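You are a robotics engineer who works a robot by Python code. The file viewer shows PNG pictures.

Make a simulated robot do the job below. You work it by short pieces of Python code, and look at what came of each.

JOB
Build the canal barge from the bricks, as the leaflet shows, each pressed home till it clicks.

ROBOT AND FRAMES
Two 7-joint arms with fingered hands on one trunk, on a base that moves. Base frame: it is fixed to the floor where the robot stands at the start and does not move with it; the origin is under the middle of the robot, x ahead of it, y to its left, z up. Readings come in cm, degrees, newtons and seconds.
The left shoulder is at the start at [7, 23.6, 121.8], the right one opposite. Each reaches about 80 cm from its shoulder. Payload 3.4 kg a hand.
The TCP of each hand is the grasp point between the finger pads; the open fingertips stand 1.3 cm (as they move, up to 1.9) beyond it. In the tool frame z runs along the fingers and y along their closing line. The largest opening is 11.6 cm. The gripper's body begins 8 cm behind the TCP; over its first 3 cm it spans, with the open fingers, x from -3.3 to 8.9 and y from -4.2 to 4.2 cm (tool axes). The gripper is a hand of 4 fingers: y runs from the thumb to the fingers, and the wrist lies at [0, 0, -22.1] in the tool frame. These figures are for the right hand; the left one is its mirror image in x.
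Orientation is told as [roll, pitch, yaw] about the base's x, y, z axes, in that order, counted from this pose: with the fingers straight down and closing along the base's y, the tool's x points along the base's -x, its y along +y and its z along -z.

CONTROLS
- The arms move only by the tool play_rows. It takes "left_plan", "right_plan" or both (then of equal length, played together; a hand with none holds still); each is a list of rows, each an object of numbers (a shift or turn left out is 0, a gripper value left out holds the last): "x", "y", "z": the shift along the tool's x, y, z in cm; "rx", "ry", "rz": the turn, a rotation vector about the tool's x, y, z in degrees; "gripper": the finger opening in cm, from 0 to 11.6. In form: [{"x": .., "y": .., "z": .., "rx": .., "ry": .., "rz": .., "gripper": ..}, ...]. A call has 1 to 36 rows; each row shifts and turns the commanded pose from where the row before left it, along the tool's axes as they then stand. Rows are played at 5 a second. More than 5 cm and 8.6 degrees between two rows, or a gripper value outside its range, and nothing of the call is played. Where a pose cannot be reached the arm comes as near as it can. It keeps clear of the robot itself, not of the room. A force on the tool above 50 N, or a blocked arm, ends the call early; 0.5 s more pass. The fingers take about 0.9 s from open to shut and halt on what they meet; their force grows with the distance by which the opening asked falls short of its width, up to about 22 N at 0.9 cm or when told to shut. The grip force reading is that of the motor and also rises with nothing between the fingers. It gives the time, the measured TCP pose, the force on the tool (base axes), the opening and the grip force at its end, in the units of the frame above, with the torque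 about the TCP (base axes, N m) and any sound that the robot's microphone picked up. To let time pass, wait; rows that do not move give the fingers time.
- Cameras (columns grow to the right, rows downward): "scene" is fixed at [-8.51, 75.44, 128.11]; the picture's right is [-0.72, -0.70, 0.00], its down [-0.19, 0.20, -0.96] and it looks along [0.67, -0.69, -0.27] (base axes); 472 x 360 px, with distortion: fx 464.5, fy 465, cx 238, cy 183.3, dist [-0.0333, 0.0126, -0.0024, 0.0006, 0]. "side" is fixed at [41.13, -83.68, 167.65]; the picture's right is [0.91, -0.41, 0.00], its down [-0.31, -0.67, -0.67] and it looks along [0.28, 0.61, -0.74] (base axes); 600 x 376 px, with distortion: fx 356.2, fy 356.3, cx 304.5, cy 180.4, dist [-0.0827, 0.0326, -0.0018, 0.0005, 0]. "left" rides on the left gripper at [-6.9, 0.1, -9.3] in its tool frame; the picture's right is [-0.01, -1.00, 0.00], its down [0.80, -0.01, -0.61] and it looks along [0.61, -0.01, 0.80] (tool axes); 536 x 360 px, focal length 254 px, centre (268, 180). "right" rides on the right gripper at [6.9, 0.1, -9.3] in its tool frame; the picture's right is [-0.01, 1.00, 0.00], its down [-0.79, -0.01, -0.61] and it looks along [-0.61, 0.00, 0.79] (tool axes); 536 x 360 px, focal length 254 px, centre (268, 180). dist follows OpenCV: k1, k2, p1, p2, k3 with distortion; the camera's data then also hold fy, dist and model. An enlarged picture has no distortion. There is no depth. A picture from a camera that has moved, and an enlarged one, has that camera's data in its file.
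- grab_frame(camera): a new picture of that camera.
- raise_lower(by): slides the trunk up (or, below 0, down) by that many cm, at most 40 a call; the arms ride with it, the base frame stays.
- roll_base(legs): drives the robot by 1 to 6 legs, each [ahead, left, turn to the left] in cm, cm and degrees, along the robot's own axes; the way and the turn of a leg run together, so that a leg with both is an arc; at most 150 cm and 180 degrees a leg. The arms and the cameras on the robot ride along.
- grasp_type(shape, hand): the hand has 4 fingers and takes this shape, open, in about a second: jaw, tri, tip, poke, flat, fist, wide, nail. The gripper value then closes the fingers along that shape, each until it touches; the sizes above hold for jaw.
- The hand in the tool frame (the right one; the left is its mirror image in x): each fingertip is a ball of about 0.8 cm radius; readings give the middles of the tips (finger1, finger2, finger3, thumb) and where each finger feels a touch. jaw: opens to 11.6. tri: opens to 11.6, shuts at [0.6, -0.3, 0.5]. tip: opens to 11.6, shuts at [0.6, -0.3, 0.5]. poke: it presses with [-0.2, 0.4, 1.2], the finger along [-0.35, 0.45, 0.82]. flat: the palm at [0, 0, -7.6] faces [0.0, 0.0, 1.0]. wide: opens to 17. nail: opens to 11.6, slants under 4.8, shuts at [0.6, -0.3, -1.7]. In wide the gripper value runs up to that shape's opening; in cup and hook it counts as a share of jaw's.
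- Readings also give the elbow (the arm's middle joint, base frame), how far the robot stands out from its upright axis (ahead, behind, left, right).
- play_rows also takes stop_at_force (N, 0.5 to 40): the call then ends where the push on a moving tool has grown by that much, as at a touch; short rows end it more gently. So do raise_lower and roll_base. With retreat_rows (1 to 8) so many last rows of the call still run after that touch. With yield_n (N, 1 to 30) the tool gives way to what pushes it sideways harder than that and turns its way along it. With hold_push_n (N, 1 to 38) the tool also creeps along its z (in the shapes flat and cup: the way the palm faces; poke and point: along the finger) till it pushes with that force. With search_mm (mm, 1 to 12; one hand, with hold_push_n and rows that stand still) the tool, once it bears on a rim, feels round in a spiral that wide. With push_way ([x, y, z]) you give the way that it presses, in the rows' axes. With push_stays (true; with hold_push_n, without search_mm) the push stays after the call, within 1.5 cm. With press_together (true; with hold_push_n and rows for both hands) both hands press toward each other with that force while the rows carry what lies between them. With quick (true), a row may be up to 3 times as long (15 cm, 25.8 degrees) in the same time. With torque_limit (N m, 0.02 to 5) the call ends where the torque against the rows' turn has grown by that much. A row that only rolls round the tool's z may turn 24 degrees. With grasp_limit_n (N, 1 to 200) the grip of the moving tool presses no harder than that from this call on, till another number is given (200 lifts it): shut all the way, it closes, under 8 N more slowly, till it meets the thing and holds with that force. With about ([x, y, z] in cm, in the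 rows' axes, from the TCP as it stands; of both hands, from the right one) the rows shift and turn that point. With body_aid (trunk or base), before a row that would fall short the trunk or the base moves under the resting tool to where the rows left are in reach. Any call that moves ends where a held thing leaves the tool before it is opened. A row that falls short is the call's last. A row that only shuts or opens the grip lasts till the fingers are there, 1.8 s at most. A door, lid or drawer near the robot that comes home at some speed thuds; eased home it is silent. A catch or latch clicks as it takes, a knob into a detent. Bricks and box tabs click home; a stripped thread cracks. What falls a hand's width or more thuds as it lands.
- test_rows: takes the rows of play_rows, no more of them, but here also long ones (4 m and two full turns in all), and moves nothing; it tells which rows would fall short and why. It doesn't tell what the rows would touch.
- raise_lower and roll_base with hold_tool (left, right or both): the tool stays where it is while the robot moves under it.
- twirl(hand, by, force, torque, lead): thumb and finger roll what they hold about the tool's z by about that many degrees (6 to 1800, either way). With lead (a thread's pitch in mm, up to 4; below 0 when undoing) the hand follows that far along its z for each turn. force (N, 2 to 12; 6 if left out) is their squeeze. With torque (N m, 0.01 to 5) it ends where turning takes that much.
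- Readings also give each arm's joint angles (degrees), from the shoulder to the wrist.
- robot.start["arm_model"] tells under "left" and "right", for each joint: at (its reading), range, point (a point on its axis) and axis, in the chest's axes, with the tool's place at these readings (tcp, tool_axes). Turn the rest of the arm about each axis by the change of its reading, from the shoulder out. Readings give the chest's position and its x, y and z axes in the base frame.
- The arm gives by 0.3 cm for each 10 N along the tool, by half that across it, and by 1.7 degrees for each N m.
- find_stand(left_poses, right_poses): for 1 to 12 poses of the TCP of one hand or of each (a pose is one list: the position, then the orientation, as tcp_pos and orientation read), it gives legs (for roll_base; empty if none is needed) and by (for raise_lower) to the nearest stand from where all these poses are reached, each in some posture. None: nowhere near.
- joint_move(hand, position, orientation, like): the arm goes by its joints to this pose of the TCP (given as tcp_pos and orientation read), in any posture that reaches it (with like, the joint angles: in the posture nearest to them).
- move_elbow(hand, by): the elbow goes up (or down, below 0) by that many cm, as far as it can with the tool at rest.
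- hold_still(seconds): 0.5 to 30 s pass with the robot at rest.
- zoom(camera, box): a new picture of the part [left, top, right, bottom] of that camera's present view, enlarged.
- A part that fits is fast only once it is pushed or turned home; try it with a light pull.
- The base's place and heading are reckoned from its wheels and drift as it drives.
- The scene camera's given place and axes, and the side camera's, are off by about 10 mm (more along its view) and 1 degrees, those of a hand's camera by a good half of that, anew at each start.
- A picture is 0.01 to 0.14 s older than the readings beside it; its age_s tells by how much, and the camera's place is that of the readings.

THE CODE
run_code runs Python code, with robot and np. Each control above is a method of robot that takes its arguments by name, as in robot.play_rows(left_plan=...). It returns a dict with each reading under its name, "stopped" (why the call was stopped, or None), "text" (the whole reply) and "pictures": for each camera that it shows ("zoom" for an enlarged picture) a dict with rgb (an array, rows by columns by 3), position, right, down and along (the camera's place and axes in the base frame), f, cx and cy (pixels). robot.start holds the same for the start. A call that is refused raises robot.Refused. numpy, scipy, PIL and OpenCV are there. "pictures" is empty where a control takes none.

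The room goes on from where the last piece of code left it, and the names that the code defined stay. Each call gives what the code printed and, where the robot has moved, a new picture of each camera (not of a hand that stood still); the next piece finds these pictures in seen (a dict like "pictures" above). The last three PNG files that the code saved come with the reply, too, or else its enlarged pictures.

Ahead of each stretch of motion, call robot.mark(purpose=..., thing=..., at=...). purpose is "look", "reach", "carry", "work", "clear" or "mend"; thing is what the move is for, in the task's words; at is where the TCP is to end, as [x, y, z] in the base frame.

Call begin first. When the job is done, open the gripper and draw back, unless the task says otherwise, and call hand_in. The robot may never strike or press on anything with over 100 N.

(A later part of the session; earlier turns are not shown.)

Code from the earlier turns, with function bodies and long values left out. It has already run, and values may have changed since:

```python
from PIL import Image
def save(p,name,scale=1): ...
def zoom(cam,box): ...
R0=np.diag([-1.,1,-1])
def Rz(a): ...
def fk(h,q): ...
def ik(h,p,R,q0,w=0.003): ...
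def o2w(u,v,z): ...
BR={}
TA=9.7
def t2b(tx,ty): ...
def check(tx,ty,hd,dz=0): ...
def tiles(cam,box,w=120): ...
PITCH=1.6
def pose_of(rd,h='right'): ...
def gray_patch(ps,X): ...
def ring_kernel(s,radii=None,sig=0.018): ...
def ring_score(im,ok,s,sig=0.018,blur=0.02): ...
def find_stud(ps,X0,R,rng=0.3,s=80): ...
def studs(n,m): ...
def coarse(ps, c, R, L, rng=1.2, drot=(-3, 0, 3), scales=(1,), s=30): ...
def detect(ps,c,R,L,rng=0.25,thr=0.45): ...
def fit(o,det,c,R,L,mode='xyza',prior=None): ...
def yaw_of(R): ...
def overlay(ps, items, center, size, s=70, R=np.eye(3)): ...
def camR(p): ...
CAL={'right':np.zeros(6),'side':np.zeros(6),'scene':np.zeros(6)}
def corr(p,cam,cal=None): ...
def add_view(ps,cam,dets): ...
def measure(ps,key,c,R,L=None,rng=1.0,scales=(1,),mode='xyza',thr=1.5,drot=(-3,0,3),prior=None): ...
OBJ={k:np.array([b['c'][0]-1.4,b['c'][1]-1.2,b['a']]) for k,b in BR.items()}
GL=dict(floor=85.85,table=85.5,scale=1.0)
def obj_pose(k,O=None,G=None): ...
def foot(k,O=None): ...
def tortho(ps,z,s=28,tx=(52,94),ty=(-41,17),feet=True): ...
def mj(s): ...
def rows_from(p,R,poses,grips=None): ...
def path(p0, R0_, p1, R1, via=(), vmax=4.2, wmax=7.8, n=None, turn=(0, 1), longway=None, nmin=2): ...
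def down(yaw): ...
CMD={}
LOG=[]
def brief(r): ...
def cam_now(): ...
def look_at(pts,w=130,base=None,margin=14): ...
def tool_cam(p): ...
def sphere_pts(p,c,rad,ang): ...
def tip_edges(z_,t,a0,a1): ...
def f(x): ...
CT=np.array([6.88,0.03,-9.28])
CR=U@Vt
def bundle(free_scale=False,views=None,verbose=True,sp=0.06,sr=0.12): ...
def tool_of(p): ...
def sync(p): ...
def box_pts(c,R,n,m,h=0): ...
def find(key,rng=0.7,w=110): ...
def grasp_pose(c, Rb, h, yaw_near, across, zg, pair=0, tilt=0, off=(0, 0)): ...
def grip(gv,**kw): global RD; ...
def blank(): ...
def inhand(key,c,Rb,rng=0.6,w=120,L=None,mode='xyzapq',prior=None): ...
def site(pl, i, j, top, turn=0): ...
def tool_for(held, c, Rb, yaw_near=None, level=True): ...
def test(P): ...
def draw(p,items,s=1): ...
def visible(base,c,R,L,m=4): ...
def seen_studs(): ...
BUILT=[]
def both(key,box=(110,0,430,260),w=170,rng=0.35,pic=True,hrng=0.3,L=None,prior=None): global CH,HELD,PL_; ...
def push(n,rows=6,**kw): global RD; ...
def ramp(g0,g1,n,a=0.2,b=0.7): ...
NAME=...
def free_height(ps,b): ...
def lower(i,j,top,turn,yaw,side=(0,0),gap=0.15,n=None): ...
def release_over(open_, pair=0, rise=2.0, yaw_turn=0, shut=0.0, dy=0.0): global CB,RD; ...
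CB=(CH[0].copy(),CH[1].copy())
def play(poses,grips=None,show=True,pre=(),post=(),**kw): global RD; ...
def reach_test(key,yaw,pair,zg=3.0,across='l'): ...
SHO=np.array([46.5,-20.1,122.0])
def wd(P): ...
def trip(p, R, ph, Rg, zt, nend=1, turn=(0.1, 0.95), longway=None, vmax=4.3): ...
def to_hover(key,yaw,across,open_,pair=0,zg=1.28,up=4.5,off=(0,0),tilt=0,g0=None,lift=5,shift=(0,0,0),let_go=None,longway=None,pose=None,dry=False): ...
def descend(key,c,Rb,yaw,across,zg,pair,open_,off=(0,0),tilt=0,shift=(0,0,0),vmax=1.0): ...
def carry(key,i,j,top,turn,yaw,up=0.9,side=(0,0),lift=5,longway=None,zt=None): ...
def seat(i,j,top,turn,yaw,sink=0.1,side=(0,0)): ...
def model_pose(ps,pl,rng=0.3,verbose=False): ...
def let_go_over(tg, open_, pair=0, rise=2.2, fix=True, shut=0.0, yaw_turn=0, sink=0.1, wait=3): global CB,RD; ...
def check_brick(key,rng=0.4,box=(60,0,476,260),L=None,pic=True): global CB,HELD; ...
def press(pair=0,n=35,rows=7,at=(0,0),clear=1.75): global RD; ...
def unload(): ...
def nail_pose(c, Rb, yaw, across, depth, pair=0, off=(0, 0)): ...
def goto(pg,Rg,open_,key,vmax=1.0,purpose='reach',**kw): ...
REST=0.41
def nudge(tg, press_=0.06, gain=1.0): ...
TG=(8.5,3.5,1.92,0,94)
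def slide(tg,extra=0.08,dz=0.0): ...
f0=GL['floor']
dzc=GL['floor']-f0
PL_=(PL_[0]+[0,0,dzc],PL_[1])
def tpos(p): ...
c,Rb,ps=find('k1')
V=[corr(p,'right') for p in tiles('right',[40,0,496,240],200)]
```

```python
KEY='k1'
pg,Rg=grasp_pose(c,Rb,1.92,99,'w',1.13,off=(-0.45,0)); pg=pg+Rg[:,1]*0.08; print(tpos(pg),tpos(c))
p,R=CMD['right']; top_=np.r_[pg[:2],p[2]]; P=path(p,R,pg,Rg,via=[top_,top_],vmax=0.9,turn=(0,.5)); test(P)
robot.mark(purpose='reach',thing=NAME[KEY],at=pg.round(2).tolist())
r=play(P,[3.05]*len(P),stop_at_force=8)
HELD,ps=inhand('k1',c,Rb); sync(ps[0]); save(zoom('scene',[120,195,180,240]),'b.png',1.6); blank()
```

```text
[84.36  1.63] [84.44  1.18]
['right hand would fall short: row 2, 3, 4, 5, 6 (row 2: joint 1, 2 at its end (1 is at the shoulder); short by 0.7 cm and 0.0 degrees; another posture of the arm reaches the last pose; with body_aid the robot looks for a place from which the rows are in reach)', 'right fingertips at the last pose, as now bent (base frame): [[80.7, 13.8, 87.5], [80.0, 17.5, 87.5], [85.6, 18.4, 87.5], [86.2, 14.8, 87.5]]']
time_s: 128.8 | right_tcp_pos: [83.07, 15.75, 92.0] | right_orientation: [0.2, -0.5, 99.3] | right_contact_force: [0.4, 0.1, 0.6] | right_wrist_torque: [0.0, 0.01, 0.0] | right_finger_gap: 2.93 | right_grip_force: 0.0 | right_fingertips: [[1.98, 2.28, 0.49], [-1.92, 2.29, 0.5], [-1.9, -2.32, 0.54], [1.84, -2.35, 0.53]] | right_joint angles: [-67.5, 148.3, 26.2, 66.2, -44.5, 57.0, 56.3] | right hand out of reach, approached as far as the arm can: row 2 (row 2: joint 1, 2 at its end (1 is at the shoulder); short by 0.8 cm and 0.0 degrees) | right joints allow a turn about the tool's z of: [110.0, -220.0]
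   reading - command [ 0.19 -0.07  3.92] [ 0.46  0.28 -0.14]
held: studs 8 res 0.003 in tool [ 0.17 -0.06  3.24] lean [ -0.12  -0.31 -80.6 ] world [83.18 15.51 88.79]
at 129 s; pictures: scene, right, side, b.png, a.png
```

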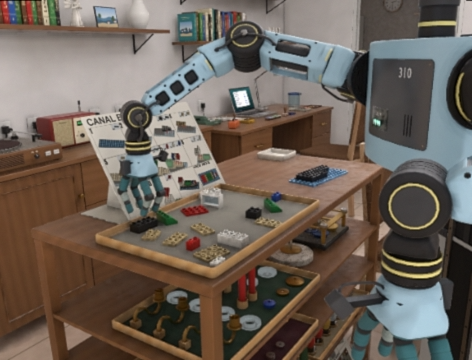

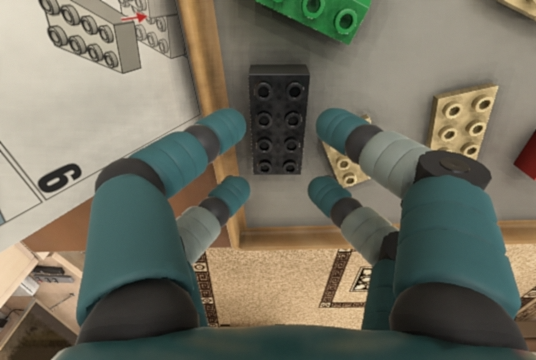

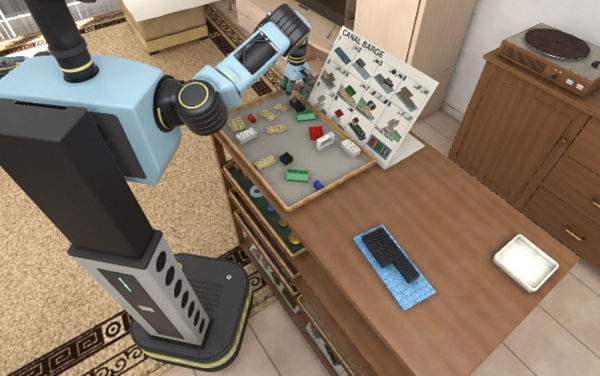

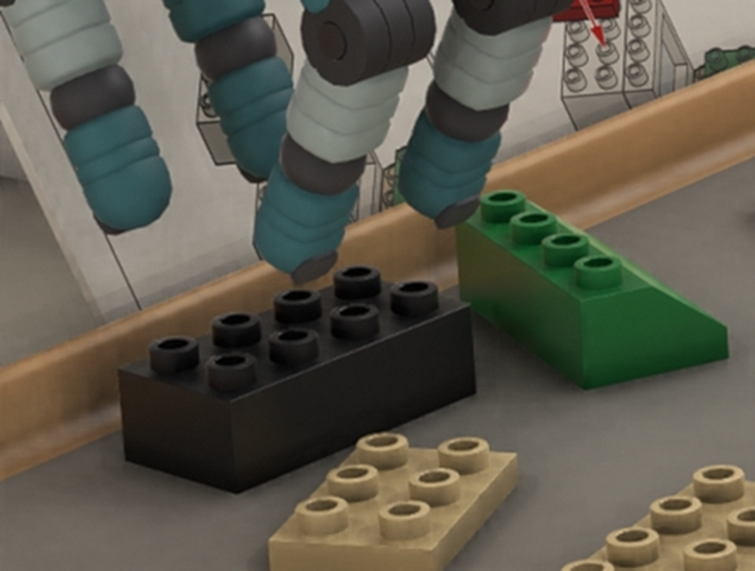

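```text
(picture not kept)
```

```python
robot.mark(purpose='reach',thing=NAME[KEY],at=pg.round(2).tolist())
r=robot.raise_lower(by=-6,hold_tool='right'); RD=r; brief(r); SHO[2]-=6
c,Rb,ps=find('k1')
pg,Rg=grasp_pose(c,Rb,1.92,99,'w',1.13,off=(-0.45,0)); pg=pg+Rg[:,1]*0.08
p,R=CMD['right']; top_=np.r_[pg[:2],p[2]]; P=path(p,R,pg,Rg,via=[top_,top_],vmax=0.9,turn=(0,.5)); print(p,pg); test(P); blank()
```

```text
time_s: 130.6 | right_tcp_pos: [83.1, 15.76, 91.96] | right_orientation: [0.3, 0.0, 99.3] | right_contact_force: [0.6, 0.4, 0.2] | right_wrist_torque: [0.01, 0.0, -0.01] | right_finger_gap: 2.97 | right_grip_force: 0.0 | right_fingertips: [[1.98, 2.28, 0.49], [-1.92, 2.29, 0.5], [-1.9, -2.32, 0.54], [1.84, -2.35, 0.53]] | right_joint angles: [-59.7, 147.8, 25.7, 68.1, -44.0, 63.4, 56.6]
k1 studs 8 at [83.1  15.55 88.77] yaw -80.49 vs map [ 0.05 -0.1   0.07] 0.13 res 0.0045
[83.07 15.68 92.02] [82.95 15.98 88.12]
['every row is in reach', 'right fingertips at the last pose, as now bent (base frame): [[81.0, 13.7, 87.6], [80.4, 17.5, 87.6], [85.0, 18.3, 87.6], [85.6, 14.6, 87.6]]']
at 131 s; pictures: scene, left, side, a.png
```

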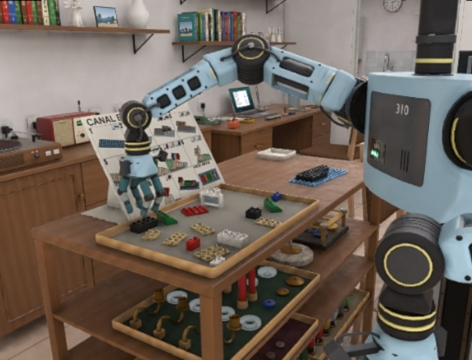

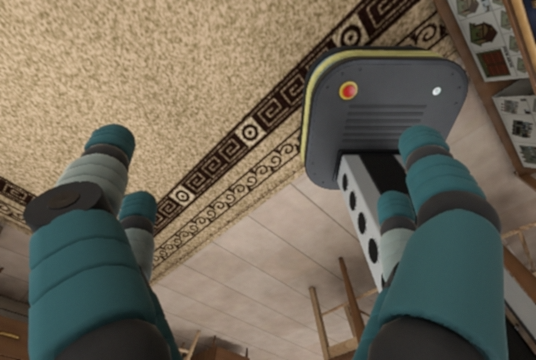

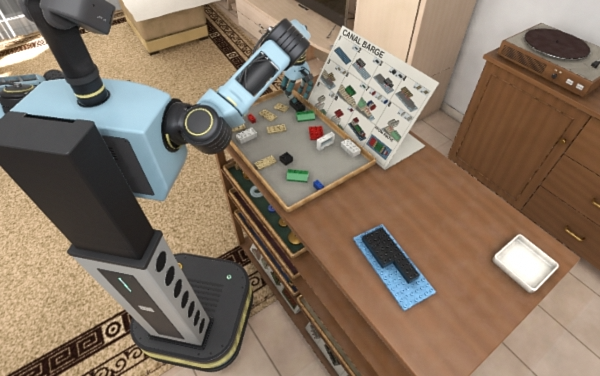

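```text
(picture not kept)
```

```python
r=play(P,[3.0]*len(P),stop_at_force=8)
HELD,ps=inhand('k1',c,Rb); sync(ps[0]); save(zoom('scene',[120,195,180,240]),'b.png',1.6); blank()
```

```text
time_s: 132.8 | right_tcp_pos: [82.85, 16.09, 88.26] | right_orientation: [0.3, -0.1, 99.3] | right_contact_force: [0.3, -0.4, 0.7] | right_wrist_torque: [0.05, -0.03, 0.01] | right_finger_gap: 3.04 | right_grip_force: 0.0 | right_fingertips: [[1.98, 2.28, 0.49], [-1.92, 2.29, 0.5], [-1.92, -2.36, 0.54], [1.77, -2.4, 0.52]] | right_joint angles: [-66.4, 146.9, 29.8, 66.3, -48.1, 60.8, 58.2] | right joints allow a turn about the tool's z of: [110.0, -230.0]
   reading - command [-0.1   0.11  0.14] [ 0.05  0.31 -0.21]
held: studs 8 res 0.0016 in tool [ 0.52 -0.07 -0.56] lean [ -0.06  -0.18 -80.61] world [83.16 15.4  88.75]
at 133 s; pictures: scene, right, side, b.png, a.png
```

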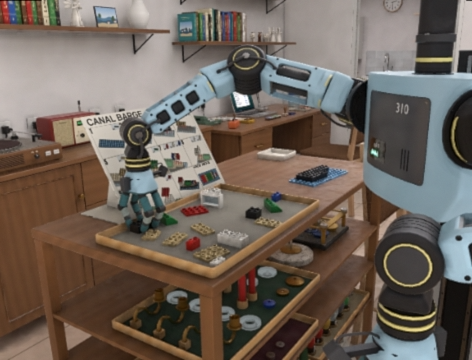

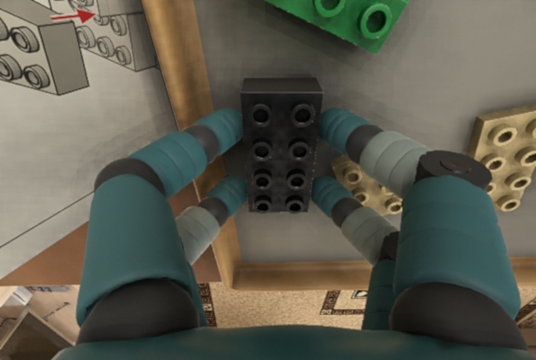

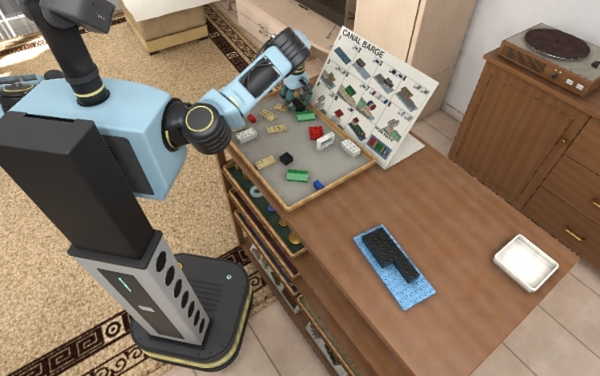

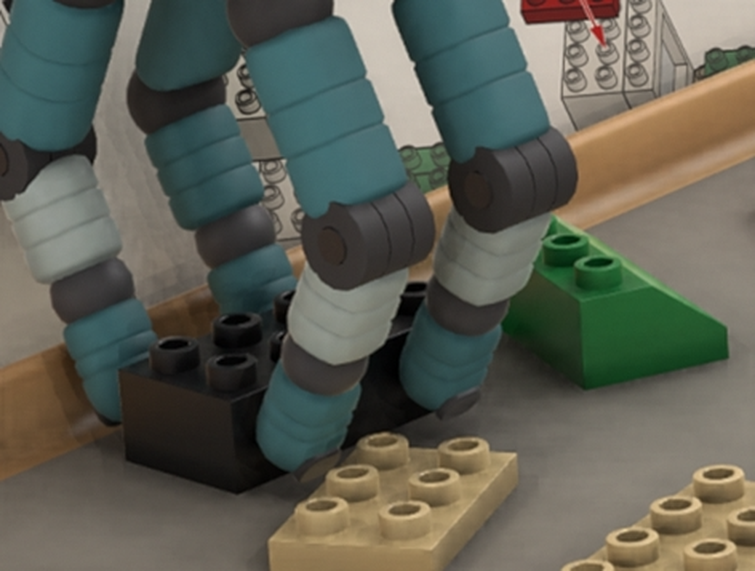

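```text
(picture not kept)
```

```python
r=robot.play_rows(right_plan=[dict(z=0.25),dict(gripper=2.2)]); RD=r; brief(r)
HELD,ps=inhand('k1',c,Rb); sync(ps[0]); blank()
```

```text
time_s: 134.1 | right_tcp_pos: [82.94, 16.05, 88.02] | right_orientation: [0.2, -0.1, 99.3] | right_contact_force: [0.1, -1.7, 17.5] | right_wrist_torque: [0.01, -0.04, -0.02] | right_finger_gap: 2.46 | right_grip_force: 5.2 | right_fingertips: [[1.92, 1.93, 0.44], [-1.9, 1.81, 0.41], [-1.84, -1.8, 0.4], [1.8, -1.83, 0.39]] | right_joint angles: [-67.0, 147.1, 29.9, 65.8, -48.0, 60.7, 58.0] | right joints allow a turn about the tool's z of: [110.0, -230.0]
held: studs 8 res 0.0017 in tool [ 0.55 -0.02 -0.78] lean [ -0.08  -0.05 -80.9 ] world [83.   15.39 88.82]
at 134 s; pictures: scene, right, side, a.png
```

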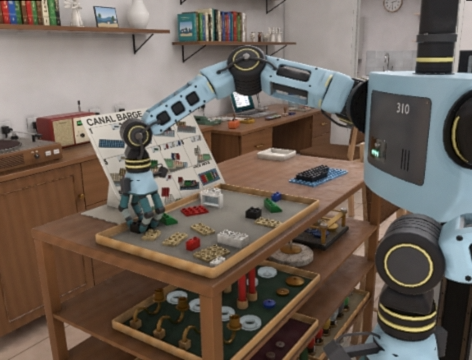

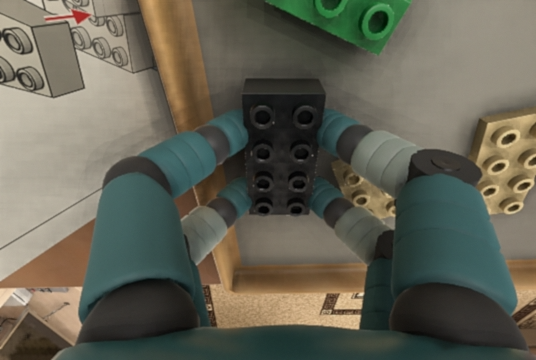

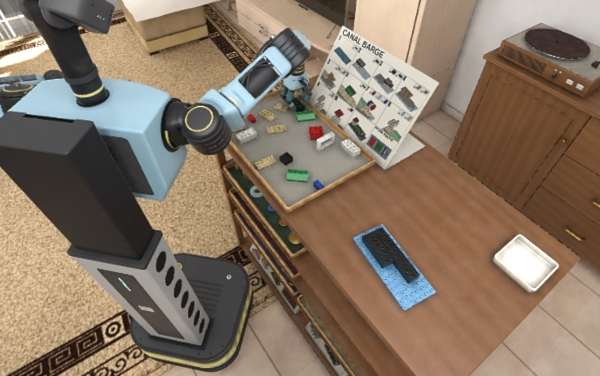

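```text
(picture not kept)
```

```python
ct,Rt=site(PL_,8.75,0.7,1.92,0); robot.mark(purpose='carry',thing=NAME[KEY],at=np.round(ct+[0,0,0.1],1).tolist())
pa,_=CMD['right']; unload(); p,R=CMD['right']
play([(p+[0,0,h],R) for h in (0.4,1.2,2.2,2.9)])
t,R=tool_of(cam_now()); HELD,ps=inhand('k1',t+R@HELD[0],R@HELD[1],rng=0.9); sync(ps[0]); blank()
```

```text
time_s: 135.6 | right_tcp_pos: [82.97, 16.08, 90.81] | right_orientation: [0.3, -0.1, 99.3] | right_contact_force: [0.5, -0.5, 0.1] | right_wrist_torque: [-0.07, -0.01, -0.03] | right_finger_gap: 2.34 | right_grip_force: 2.5 | right_fingertips: [[1.92, 1.93, 0.44], [-1.9, 1.9, 0.45], [-1.89, -1.92, 0.54], [1.81, -1.93, 0.47]] | right_touch: [[1.95, 1.56, 0.42], [-1.95, 1.64, 0.5], [-1.91, -1.59, 0.54], [1.81, -1.6, 0.38]] | right_joint angles: [-62.8, 146.5, 29.4, 67.6, -47.7, 63.3, 58.3] | right joints allow a turn about the tool's z of: [110.0, -230.0]
   reading - command [0.08 0.12 0.57] [-0.15 -0.01 -0.02]
held: studs 8 res 0.0017 in tool [ 0.56 -0.02 -0.72] lean [ -0.21   0.02 -80.95] world [83.09 15.35 91.39]
at 136 s; pictures: scene, right, side, a.png
```

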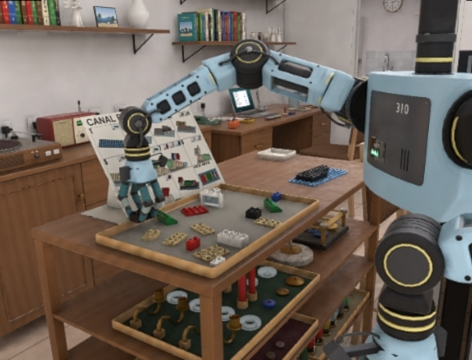

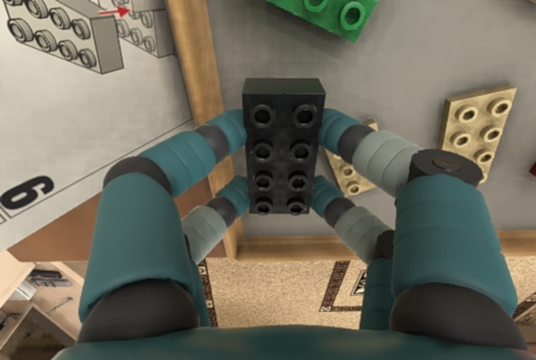

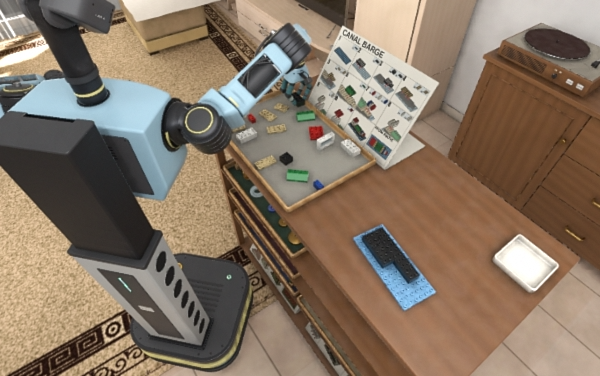

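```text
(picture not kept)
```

```python
def carry(key,i,j,top,turn,yaw,up=0.9,side=(0,0),lift=5,longway=None,zt=None,gentle=True):
    ct,Rt=site(PL_,i+side[0]/PITCH,j+side[1]/PITCH,top,turn); pt,Rt_=tool_for(HELD,ct,Rt,yaw); ph=pt+[0,0,REST+up]
    p,R=CMD['right']; zt=zt or max(p[2],ph[2])+lift
    P=trip(p,R,ph,Rt_,zt,nend=3,turn=(0.12,0.88),longway=longway)
    if gentle: P=[(p+(P[0][0]-p)*0.4,R)]+P
    tr=robot.test_rows(right_plan=rows_from(p,R,P+[(pt,Rt_)]))['text']
    if not tr.startswith('every row'): raise RuntimeError(f'{len(P)} rows: '+tr)
    robot.mark(purpose='carry',thing=NAME[key],at=pt.round(1).tolist())
    return play(P)
carry('k1',8.5,1.5,1.92,0,94,side=(0.7,-2.3),up=1.2,lift=5,gentle=False)
both('k1',box=(60,0,476,260),w=180,rng=0.45,hrng=0.6); save(zoom('scene',[285,140,355,193]),'b.png',1.6)
```

```text
time_s: 142.1 | right_tcp_pos: [77.11, -56.96, 89.69] | right_orientation: [-0.3, -0.1, 95.0] | right_contact_force: [0.3, 0.0, 0.4] | right_wrist_torque: [-0.01, -0.03, -0.03] | right_finger_gap: 2.3 | right_grip_force: 2.9 | right_fingertips: [[1.92, 1.93, 0.44], [-1.9, 1.9, 0.45], [-1.89, -1.92, 0.54], [1.81, -1.93, 0.47]] | right_touch: [[1.93, 1.66, 0.38], [-1.87, 1.59, 0.52], [-1.88, -1.63, 0.48], [1.77, -1.61, 0.35]] | right_joint angles: [-61.8, 30.6, 96.0, 80.0, -118.8, 104.2, -22.9] | right joints allow a turn about the tool's z of: [200.0, -140.0]
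   reading - command [ 0.46  0.13 -0.04] [-0.04 -0.37  0.42]
model: studs 24 res 0.0048 moved [-0.18  0.01  0.01] lean [ -0.07   0.02 -86.15]
held: studs 8 res 0.0019 in tool [ 0.55 -0.02 -0.71] lean [  0.77  -0.08 -85.29] world [ 77.1  -57.53  90.4 ]
brick at i,j,top 8.925896080390565 0.4434765873911779 3.463 turn [ 0.85 -0.1   0.84]
at 142 s; pictures: scene, right, side, a.png, b.png
```

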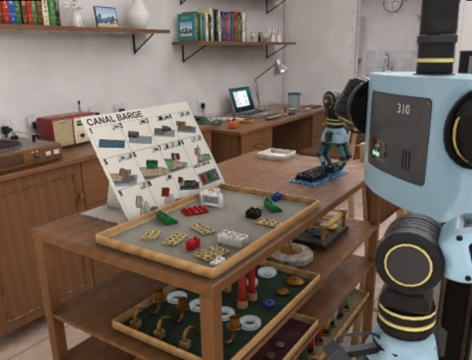

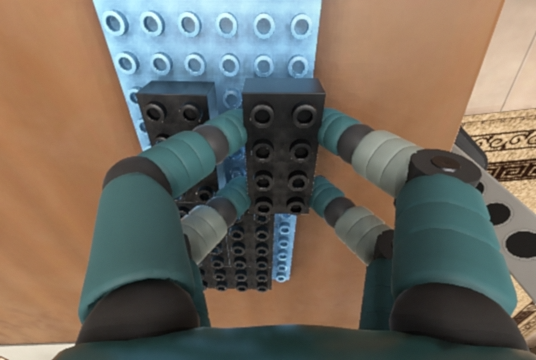

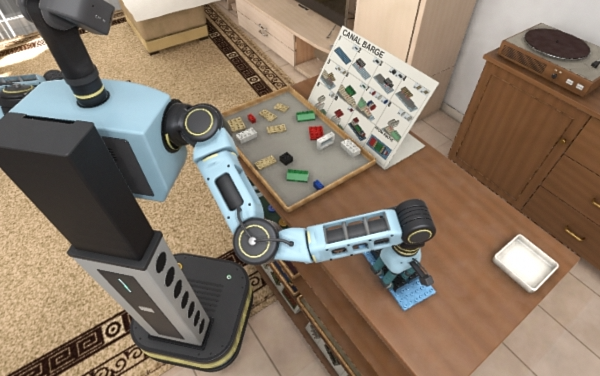

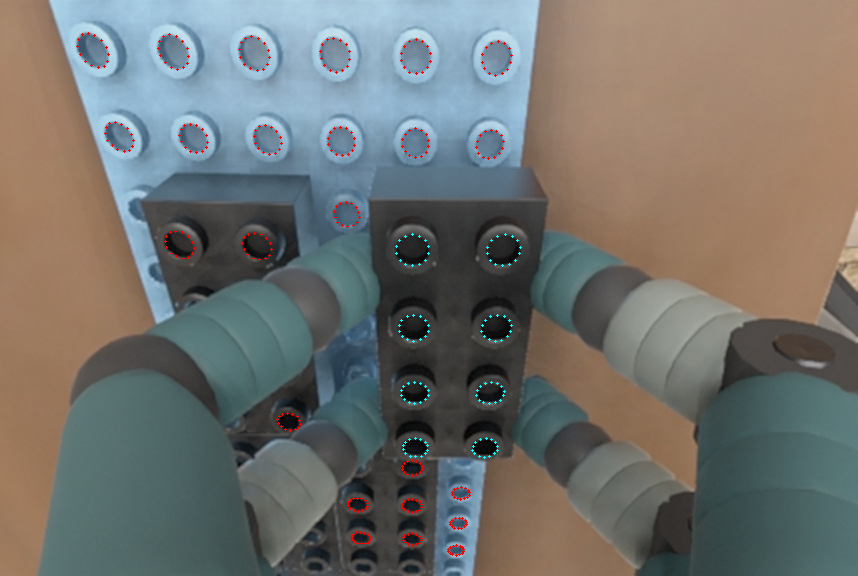

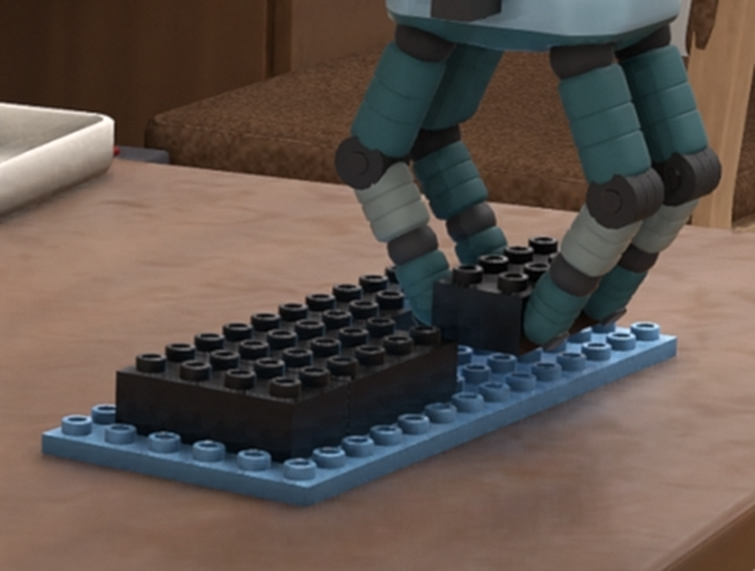

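```python
import inspect
print(RD.get('text') if isinstance(RD,dict) else RD)
blank()
```

```text
time_s: 142.1
left_tcp_pos: [9.59, 30.89, 85.74]
left_orientation: [0.1, 0.0, 56.6]
left_contact_force: [0.3, -0.1, 0.1]
left_wrist_torque: [-0.02, -0.01, 0.0]
left_finger_gap: 11.59
left_grip_force: 0.1
left_shape: jaw
left_fingertips: [[-1.87, 6.57, 0.52], [1.86, 6.68, 0.46], [1.89, -6.7, 0.47], [-1.89, -6.58, 0.45]]
left_joint angles: [71.1, 100.3, -92.8, 137.0, -103.0, 73.3, -51.5]
left_elbow: [-17.25, 20.47, 116.45]
right_tcp_pos: [77.11, -56.96, 89.69]
right_orientation: [-0.3, -0.1, 95.0]
right_contact_force: [0.3, 0.0, 0.4]
right_wrist_torque: [-0.01, -0.03, -0.03]
right_finger_gap: 2.3
right_grip_force: 2.9
right_shape: jaw
right_fingertips: [[1.92, 1.93, 0.44], [-1.9, 1.9, 0.45], [-1.89, -1.92, 0.54], [1.81, -1.93, 0.47]]
right_touch: [[1.93, 1.66, 0.38], [-1.87, 1.59, 0.52], [-1.88, -1.63, 0.48], [1.77, -1.61, 0.35]]
right_joint angles: [-61.8, 30.6, 96.0, 80.0, -118.8, 104.2, -22.9]
right_elbow: [49.15, -43.85, 105.89]
right joints allow a turn about the tool's z of: [200.0, -140.0]
trunk travel left (down, up): [-66.6, 27.4]
robot x, y, heading: [22.62, -11.39, 56.5]
stands out: [37.8, 26.5, 56.4, 77.0]
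chest position: [22.97, -13.05, 116.27]
chest axes: [[0.5498, 0.8352, 0.009], [-0.8353, 0.5498, 0.0092], [0.0027, -0.0126, 0.9999]]
at 142 s; pictures: a.png
```

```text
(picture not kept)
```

```python
blank()
```

```text
at 142 s; pictures: a.png
```

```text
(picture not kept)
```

```python
print(OBJ); print(BR); print(BUILT)
blank()
```

```text
{'k1': array([ 83.05,  15.65, -80.62]), 'k2': array([  64.21,    0.06, -114.32]), 'k3': array([ 75.04,  -5.8 , 152.75]), 'k4': array([ 80.97, -14.05, 221.77]), 'k5': array([  79.3 ,  -21.27, -164.99]), 'k22': array([ 69.09,  -8.67, -72.57]), 't34': array([ 59.47,  14.53, -89.57]), 't1': array([ 71.33,  15.06, -66.7 ]), 't2': array([ 71.49,   6.71, 170.21]), 't3': array([  62.65,   -7.11, -170.45]), 't23': array([ 77.44,  17.36, -54.72]), 'g1': array([ 83.48,   9.28, 167.33]), 'g2': array([ 69.94, -16.1 , 149.53]), 'r12': array([ 65.2 ,  14.79, -77.92]), 'b12': array([ 73.68, -23.05, -76.37]), 'w1': array([  60.84,    6.76, -168.86]), 'w2': array([ 90.21, -12.29, -80.24]), 'win': array([  83.57,   -7.16, -164.24]), 'r34': array([  83.32,   -0.62, -108.78]), 'w12': array([ 53.72,  18.  , -75.87]), 'plate': array([ 79.98, -53.15, -85.99])}
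{'k1': {'n': 4, 'm': 2, 'h': 1.92, 'c': array([84.06, 17.3 , 89.72]), 'a': np.float64(-81.6036827233618)}, 'k2': {'n': 4, 'm': 2, 'h': 1.92, 'c': array([64.74,  1.58, 89.72]), 'a': np.float64(-115.26731050033906)}, 'k3': {'n': 4, 'm': 2, 'h': 1.92, 'c': array([75.5 , -4.54, 89.72]), 'a': np.float64(151.6567294412674)}, 'k4': {'n': 4, 'm': 2, 'h': 1.92, 'c': array([ 81.26, -13.02,  89.72]), 'a': np.float64(-138.53955916855)}, 'k5': {'n': 4, 'm': 2, 'h': 1.92, 'c': array([ 79.41, -20.31,  89.72]), 'a': np.float64(-165.35262472763702)}, 'k22': {'n': 2, 'm': 2, 'h': 1.92, 'c': array([69.43, -7.38, 89.72]), 'a': np.float64(-74.14063373339428)}, 't34': {'n': 4, 'm': 3, 'h': 0.64, 'c': array([60.24, 16.45, 88.44]), 'a': np.float64(-90.42128490416863)}, 't1': {'n': 4, 'm': 2, 'h': 0.64, 'c': array([72.18, 16.85, 88.44]), 'a': np.float64(-68.0425778848968)}, 't2': {'n': 4, 'm': 2, 'h': 0.64, 'c': array([72.19,  8.28, 88.44]), 'a': np.float64(169.23572511939543)}, 't3': {'n': 4, 'm': 2, 'h': 0.64, 'c': array([63.03, -5.71, 88.44]), 'a': np.float64(-170.96051719664493)}, 't23': {'n': 3, 'm': 2, 'h': 0.64, 'c': array([78.41, 19.13, 88.44]), 'a': np.float64(-56.65929265352292)}, 'g1': {'n': 4, 'm': 1, 'h': 1.92, 'c': array([84.32, 10.75, 89.72]), 'a': np.float64(165.86089168834943)}, 'g2': {'n': 4, 'm': 1, 'h': 1.92, 'c': array([ 70.15, -14.96,  89.72]), 'a': np.float64(148.30917869540048)}, 'r12': {'n': 2, 'm': 1, 'h': 1.92, 'c': array([66.02, 16.63, 89.72]), 'a': np.float64(-78.69006752598008)}, 'b12': {'n': 2, 'm': 1, 'h': 1.92, 'c': array([ 73.73, -22.05,  89.72]), 'a': np.float64(-77.47119229084859)}, 'w1': {'n': 4, 'm': 2, 'h': 1.92, 'c': array([61.47,  8.45, 89.72]), 'a': np.float64(-169.3933017067794)}, 'w2': {'n': 4, 'm': 2, 'h': 1.92, 'c': array([ 90.55, -11.35,  89.72]), 'a':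 np.float64(-81.78079075110087)}, 'win': {'n': 4, 'm': 1, 'h': 3.84, 'c': array([83.99, -6.06, 91.64]), 'a': np.float64(-164.67308211207805)}, 'r34': {'n': 4, 'm': 3, 'h': 0.64, 'c': array([83.96,  0.64, 88.44]), 'a': np.float64(-109.6395890820697)}, 'w12': {'n': 2, 'm': 1, 'h': 1.92, 'c': array([54.4 , 19.94, 89.72]), 'a': np.float64(-71.39361638921845)}, 'plate': {'n': 14, 'm': 6, 'h': 0.64, 'c': array([ 79.33, -52.4 ,  88.  ]), 'a': -87.2}}
[{'key': 'k3', 'i': (3, 6), 'j': (1, 2), 'top': 1.92}, {'key': 'k5', 'i': (3, 6), 'j': (3, 4), 'top': 1.92}, {'key': 'k2', 'i': (1, 2), 'j': (1, 4), 'top': 1.92}, {'key': 'k4', 'i': (7, 10), 'j': (3, 4), 'top': 1.92}]
at 142 s; pictures: a.png
```

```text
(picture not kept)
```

```python
both('k1')
p=zoom('scene',[270,120,380,204]); Image.fromarray(p['rgb']).save('b.png')
Image.fromarray(robot.grab_frame(camera='right')['pictures']['right']['rgb']).save('c.png')
print(CMD['right'][0], yaw_of(CMD['right'][1]@R0.T), HELD, PL_)
```

```text
model: studs 24 res 0.0046 moved [-0.  0. -0.] lean [ -0.1    0.   -86.14]
held: studs 8 res 0.0022 in tool [ 0.55 -0.02 -0.7 ] lean [  0.8   -0.05 -85.29] world [ 77.1  -57.53  90.39]
brick at i,j,top 8.924856475451927 0.44263852330389675 3.458 turn [ 0.85 -0.06  0.9 ]
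[ 77.04 -56.98  89.69] 94.88959097882974 (array([ 0.55, -0.02, -0.7 ]), array([[ 1.  ,  0.  , -0.  ],
       [ 0.  , -1.  ,  0.01],
       [-0.  , -0.01, -1.  ]])) (array([ 80.12, -53.44,  86.93]), array([[ 0.07,  1.  ,  0.  ],
       [-1.  ,  0.07,  0.  ],
       [-0.  , -0.  ,  1.  ]]))
at 142 s; pictures: a.png, b.png, c.png
```

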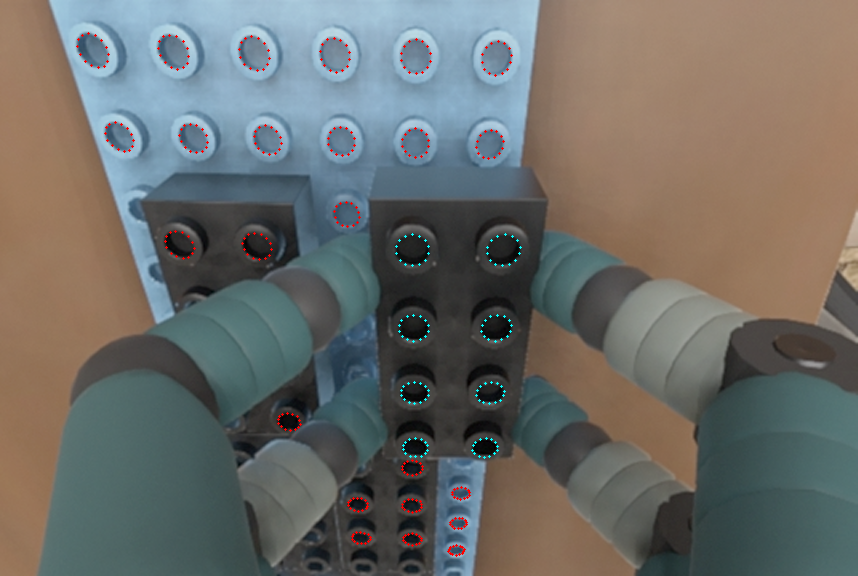

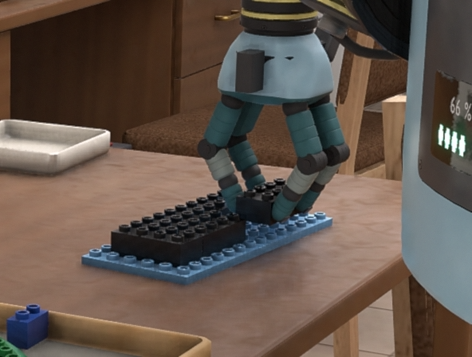

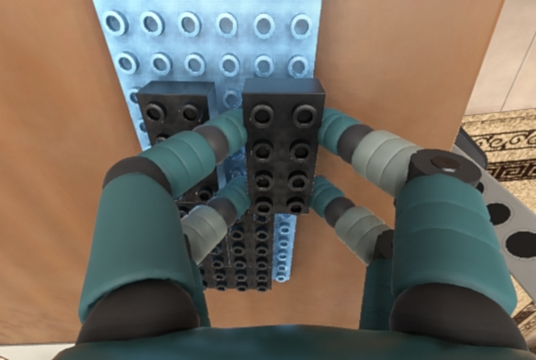

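```python
robot.mark(purpose='carry',thing=NAME['k1'],at=[76.7,-56.7,88.6])
r=seat(8.5,1.5,1.92,0,94,sink=-0.06,side=(0.4,-2.15))
both('k1')
p=zoom('scene',[285,140,355,193]); Image.fromarray(p['rgb']).save('b.png')
```

```text
time_s: 143.3 | right_tcp_pos: [76.58, -56.63, 88.64] | right_orientation: [0.6, -0.2, 93.8] | right_contact_force: [0.1, 0.5, -0.5] | right_wrist_torque: [-0.02, 0.0, -0.04] | right_finger_gap: 2.3 | right_grip_force: 2.8 | right_fingertips: [[1.92, 1.93, 0.44], [-1.9, 1.9, 0.45], [-1.89, -1.92, 0.54], [1.81, -1.93, 0.47]] | right_touch: [[1.91, 1.61, 0.4], [-1.95, 1.6, 0.48], [-1.92, -1.55, 0.49], [1.82, -1.57, 0.4]] | right_joint angles: [-61.2, 29.6, 94.6, 80.7, -119.1, 103.9, -21.5] | right joints allow a turn about the tool's z of: [200.0, -150.0]
   reading - command [0.02 0.1  0.1 ] [-0.01 -0.02 -0.23]
model: studs 19 res 0.0052 moved [-0.09 -0.01 -0.03] lean [ -0.1    0.04 -86.15]
held: studs 8 res 0.0022 in tool [ 0.55 -0.02 -0.7 ] lean [ -0.18   0.15 -86.41] world [ 76.45 -57.28  89.29]
brick at i,j,top 8.738650142401625 0.10440742532782643 2.381 turn [-0.27  0.11 -0.09]
at 143 s; pictures: scene, right, side, a.png, b.png
```

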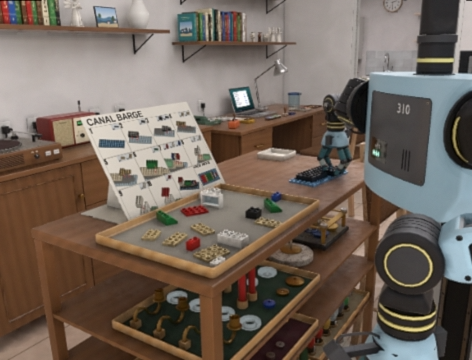

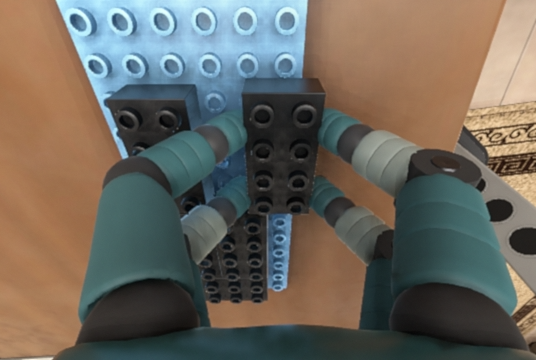

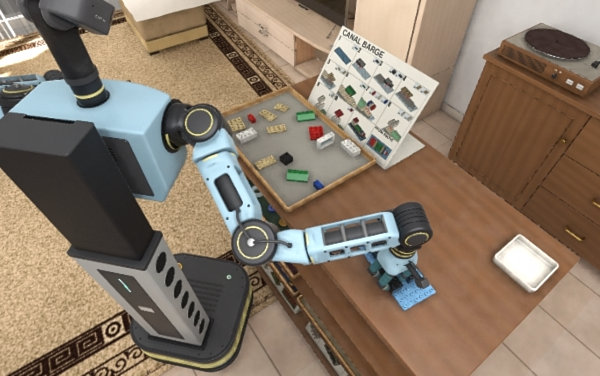

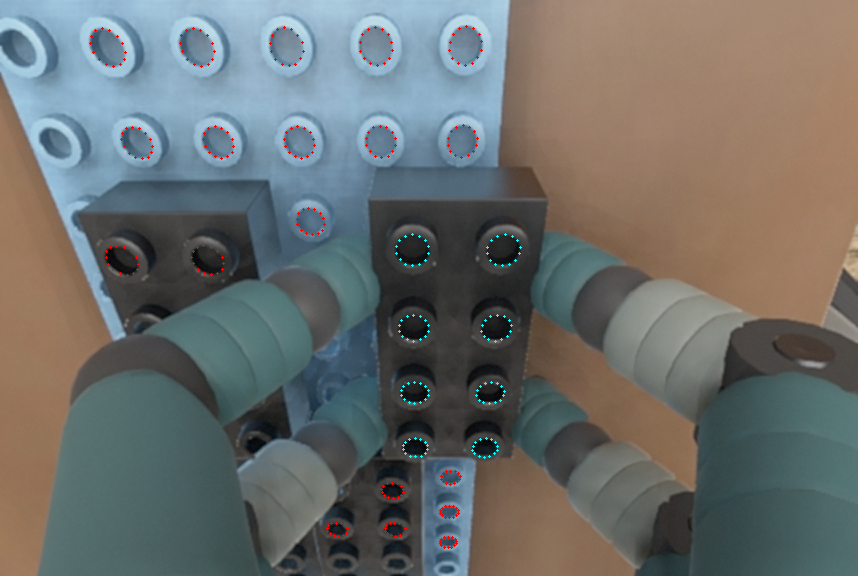

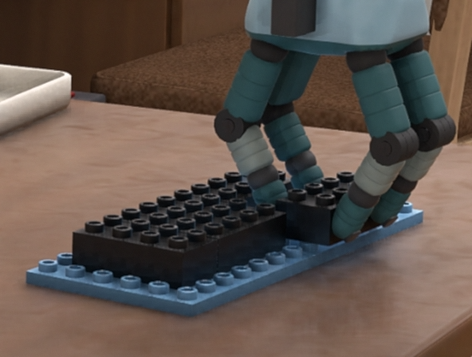

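```python
def release_over(d,o1,o2,rise=2.2,shut=0.4,pair=0,bias=(0,0),wait=3,yaw_turn=0):
    # d: last shift (plate axes); open to o1, rise opening to o2, shut above the brick's middle
    global CB
    p,R=CMD['right']; dd=PL_[1]@np.array(d,float); p1=p+dd; CB=(CH[0]+dd,CH[1].copy())
    poses=[(p1,R)]*(1+wait); gs=[None]+[o1]*wait
    R2=down(yaw_of(R@R0.T)+yaw_turn); tgt=CB[0]+PL_[1]@np.array([bias[0],bias[1],rise])-R2@np.array([1.9*pair,0,0])
    P=path(p1,R,tgt,R2,via=[np.r_[p1[:2],tgt[2]]]*2,vmax=1.3,nmin=3,turn=(0.3,1)); poses+=P; gs+=ramp(o1,o2,len(P),0.2,0.6)
    return play(poses,gs,post=[dict(gripper=float(shut))])
robot.mark(purpose='work',thing=NAME['k1'],at=[76.7,-57.3,90.6])
r=release_over((0,0.06,-0.07),3.5,4.0,rise=2.1,bias=(0,0.15))
check_brick('k1')
p=zoom('scene',[285,140,355,193]); Image.fromarray(p['rgb']).save('b.png')
```

```text
time_s: 148.0 | right_tcp_pos: [76.81, -57.38, 91.28] | right_orientation: [0.3, 0.2, 93.8] | right_contact_force: [-0.1, 0.8, 0.0] | right_wrist_torque: [0.02, 0.01, -0.01] | right_finger_gap: 0.33 | right_grip_force: 0.1 | right_fingertips: [[1.83, 0.95, 0.37], [-1.94, 0.75, 0.44], [-1.93, -0.93, 0.38], [1.8, -0.94, 0.55]] | right_joint angles: [-63.1, 31.6, 98.5, 79.6, -118.6, 106.7, -22.2] | right joints allow a turn about the tool's z of: [200.0, -140.0]
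   reading - command [ 0.15 -0.11 -0.04] [-0.22  0.29  0.04]
model: studs 25 res 0.0045 moved [-0.02 -0.03  0.08] lean [ -0.1   -0.02 -86.13]
held: studs 4 res 0.0042 in tool [-0.07  0.19  1.98] lean [  0.03  -0.4  -86.46] world [ 76.49 -57.39  89.39]
brick at i,j,top 8.786832245895642 0.13668227976736436 2.409 turn [-0.33 -0.38  0.13]
at 148 s; pictures: scene, right, side, a.png, b.png
```

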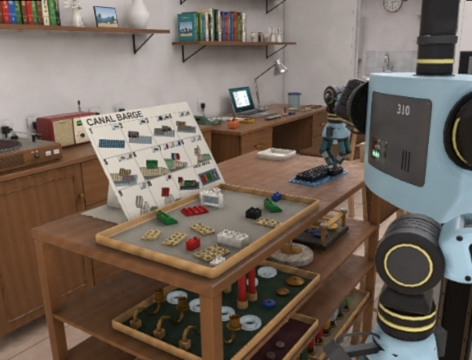

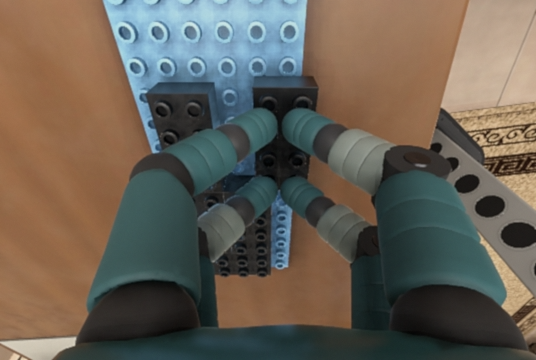

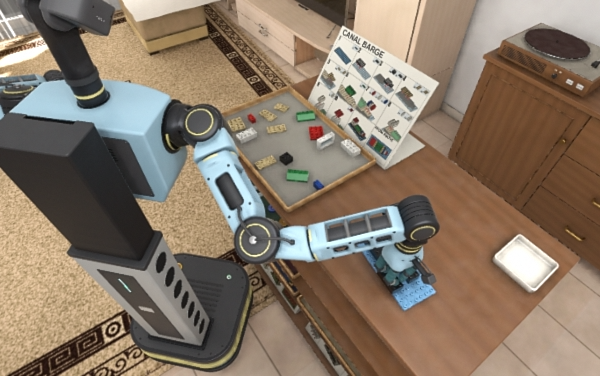

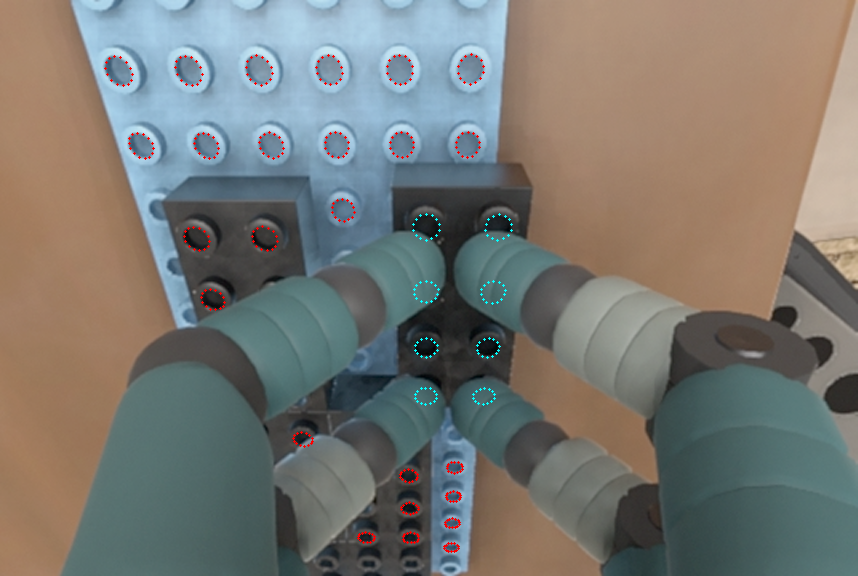

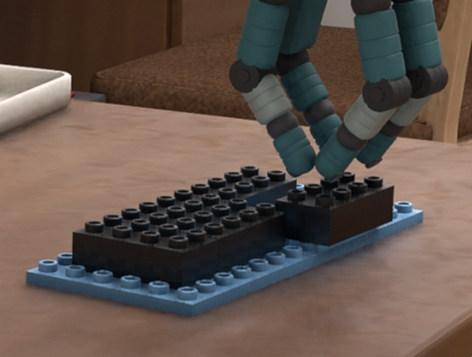

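```python
def top_drag(tg,n=4,extra=(0,0),down_=0.6,settle=3,step=0.6,tail=1,frac=1.0):
    global RD,CB
    i,j,top=tg[:3]; c,R_=PL_; loc=R_.T@(CB[0]-c); e=np.array([(i-6.5)*PITCH-loc[0],(j-2.5)*PITCH-loc[1],0])*frac
    t,R=CMD['right']; d=R.T@R_@(e+np.array([extra[0],extra[1],0])); k=int(max(2,np.ceil(np.linalg.norm(d)/step)))
    robot.mark(purpose='work',thing=NAME[KEY],at=np.round(t+R@d+[0,0,-down_],2).tolist()); print('drag',e)
    rws=([dict(z=float(down_))] if down_ else [])+[dict(z=0.0)]*settle+[dict(x=float(d[0]/k),y=float(d[1]/k)) for _ in range(k)]+[dict(z=0.0)]*tail
    r=robot.play_rows(right_plan=rws,hold_push_n=n); RD=r; LOG.append(r); brief(r); CB=(CB[0]+R_@e,CB[1]); return r
TG=(8.5,1.5,1.92,0,94)
r=top_drag(TG,n=4,extra=(-0.1,0.1),down_=0.65)
check_brick('k1',rng=0.8)
p=zoom('scene',[285,140,355,193]); Image.fromarray(p['rgb']).save('b.png')
```

```text
drag [-0.46  2.18  0.  ]
time_s: 150.5 | right_tcp_pos: [79.01, -56.52, 90.4] | right_orientation: [0.3, 0.2, 93.8] | right_contact_force: [-0.8, -0.1, 1.4] | right_wrist_torque: [0.02, -0.01, -0.01] | right_finger_gap: 0.28 | right_grip_force: 0.0 | right_fingertips: [[1.87, 1.06, 0.44], [-1.94, 0.97, 0.5], [-1.91, -0.97, 0.48], [1.8, -0.94, 0.55]] | right_touch: [-, [-2.15, 1.1, 1.04], -, -] | right_joint angles: [-62.3, 35.2, 96.0, 76.2, -118.9, 104.9, -21.0] | right joints allow a turn about the tool's z of: [200.0, -150.0]
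model: studs 30 res 0.0043 moved [ 0.08 -0.01 -0.03] lean [ -0.07   0.06 -86.07]
held: studs 4 res 0.0035 in tool [0.23 1.13 0.99] lean [-10.25  -0.36 -86.61] world [ 77.86 -56.99  89.46]
brick at i,j,top 8.587579892864923 0.9597821433626101 2.512 turn [ -0.54  -0.43 -10.18]
at 151 s; pictures: scene, right, side, a.png, b.png
```

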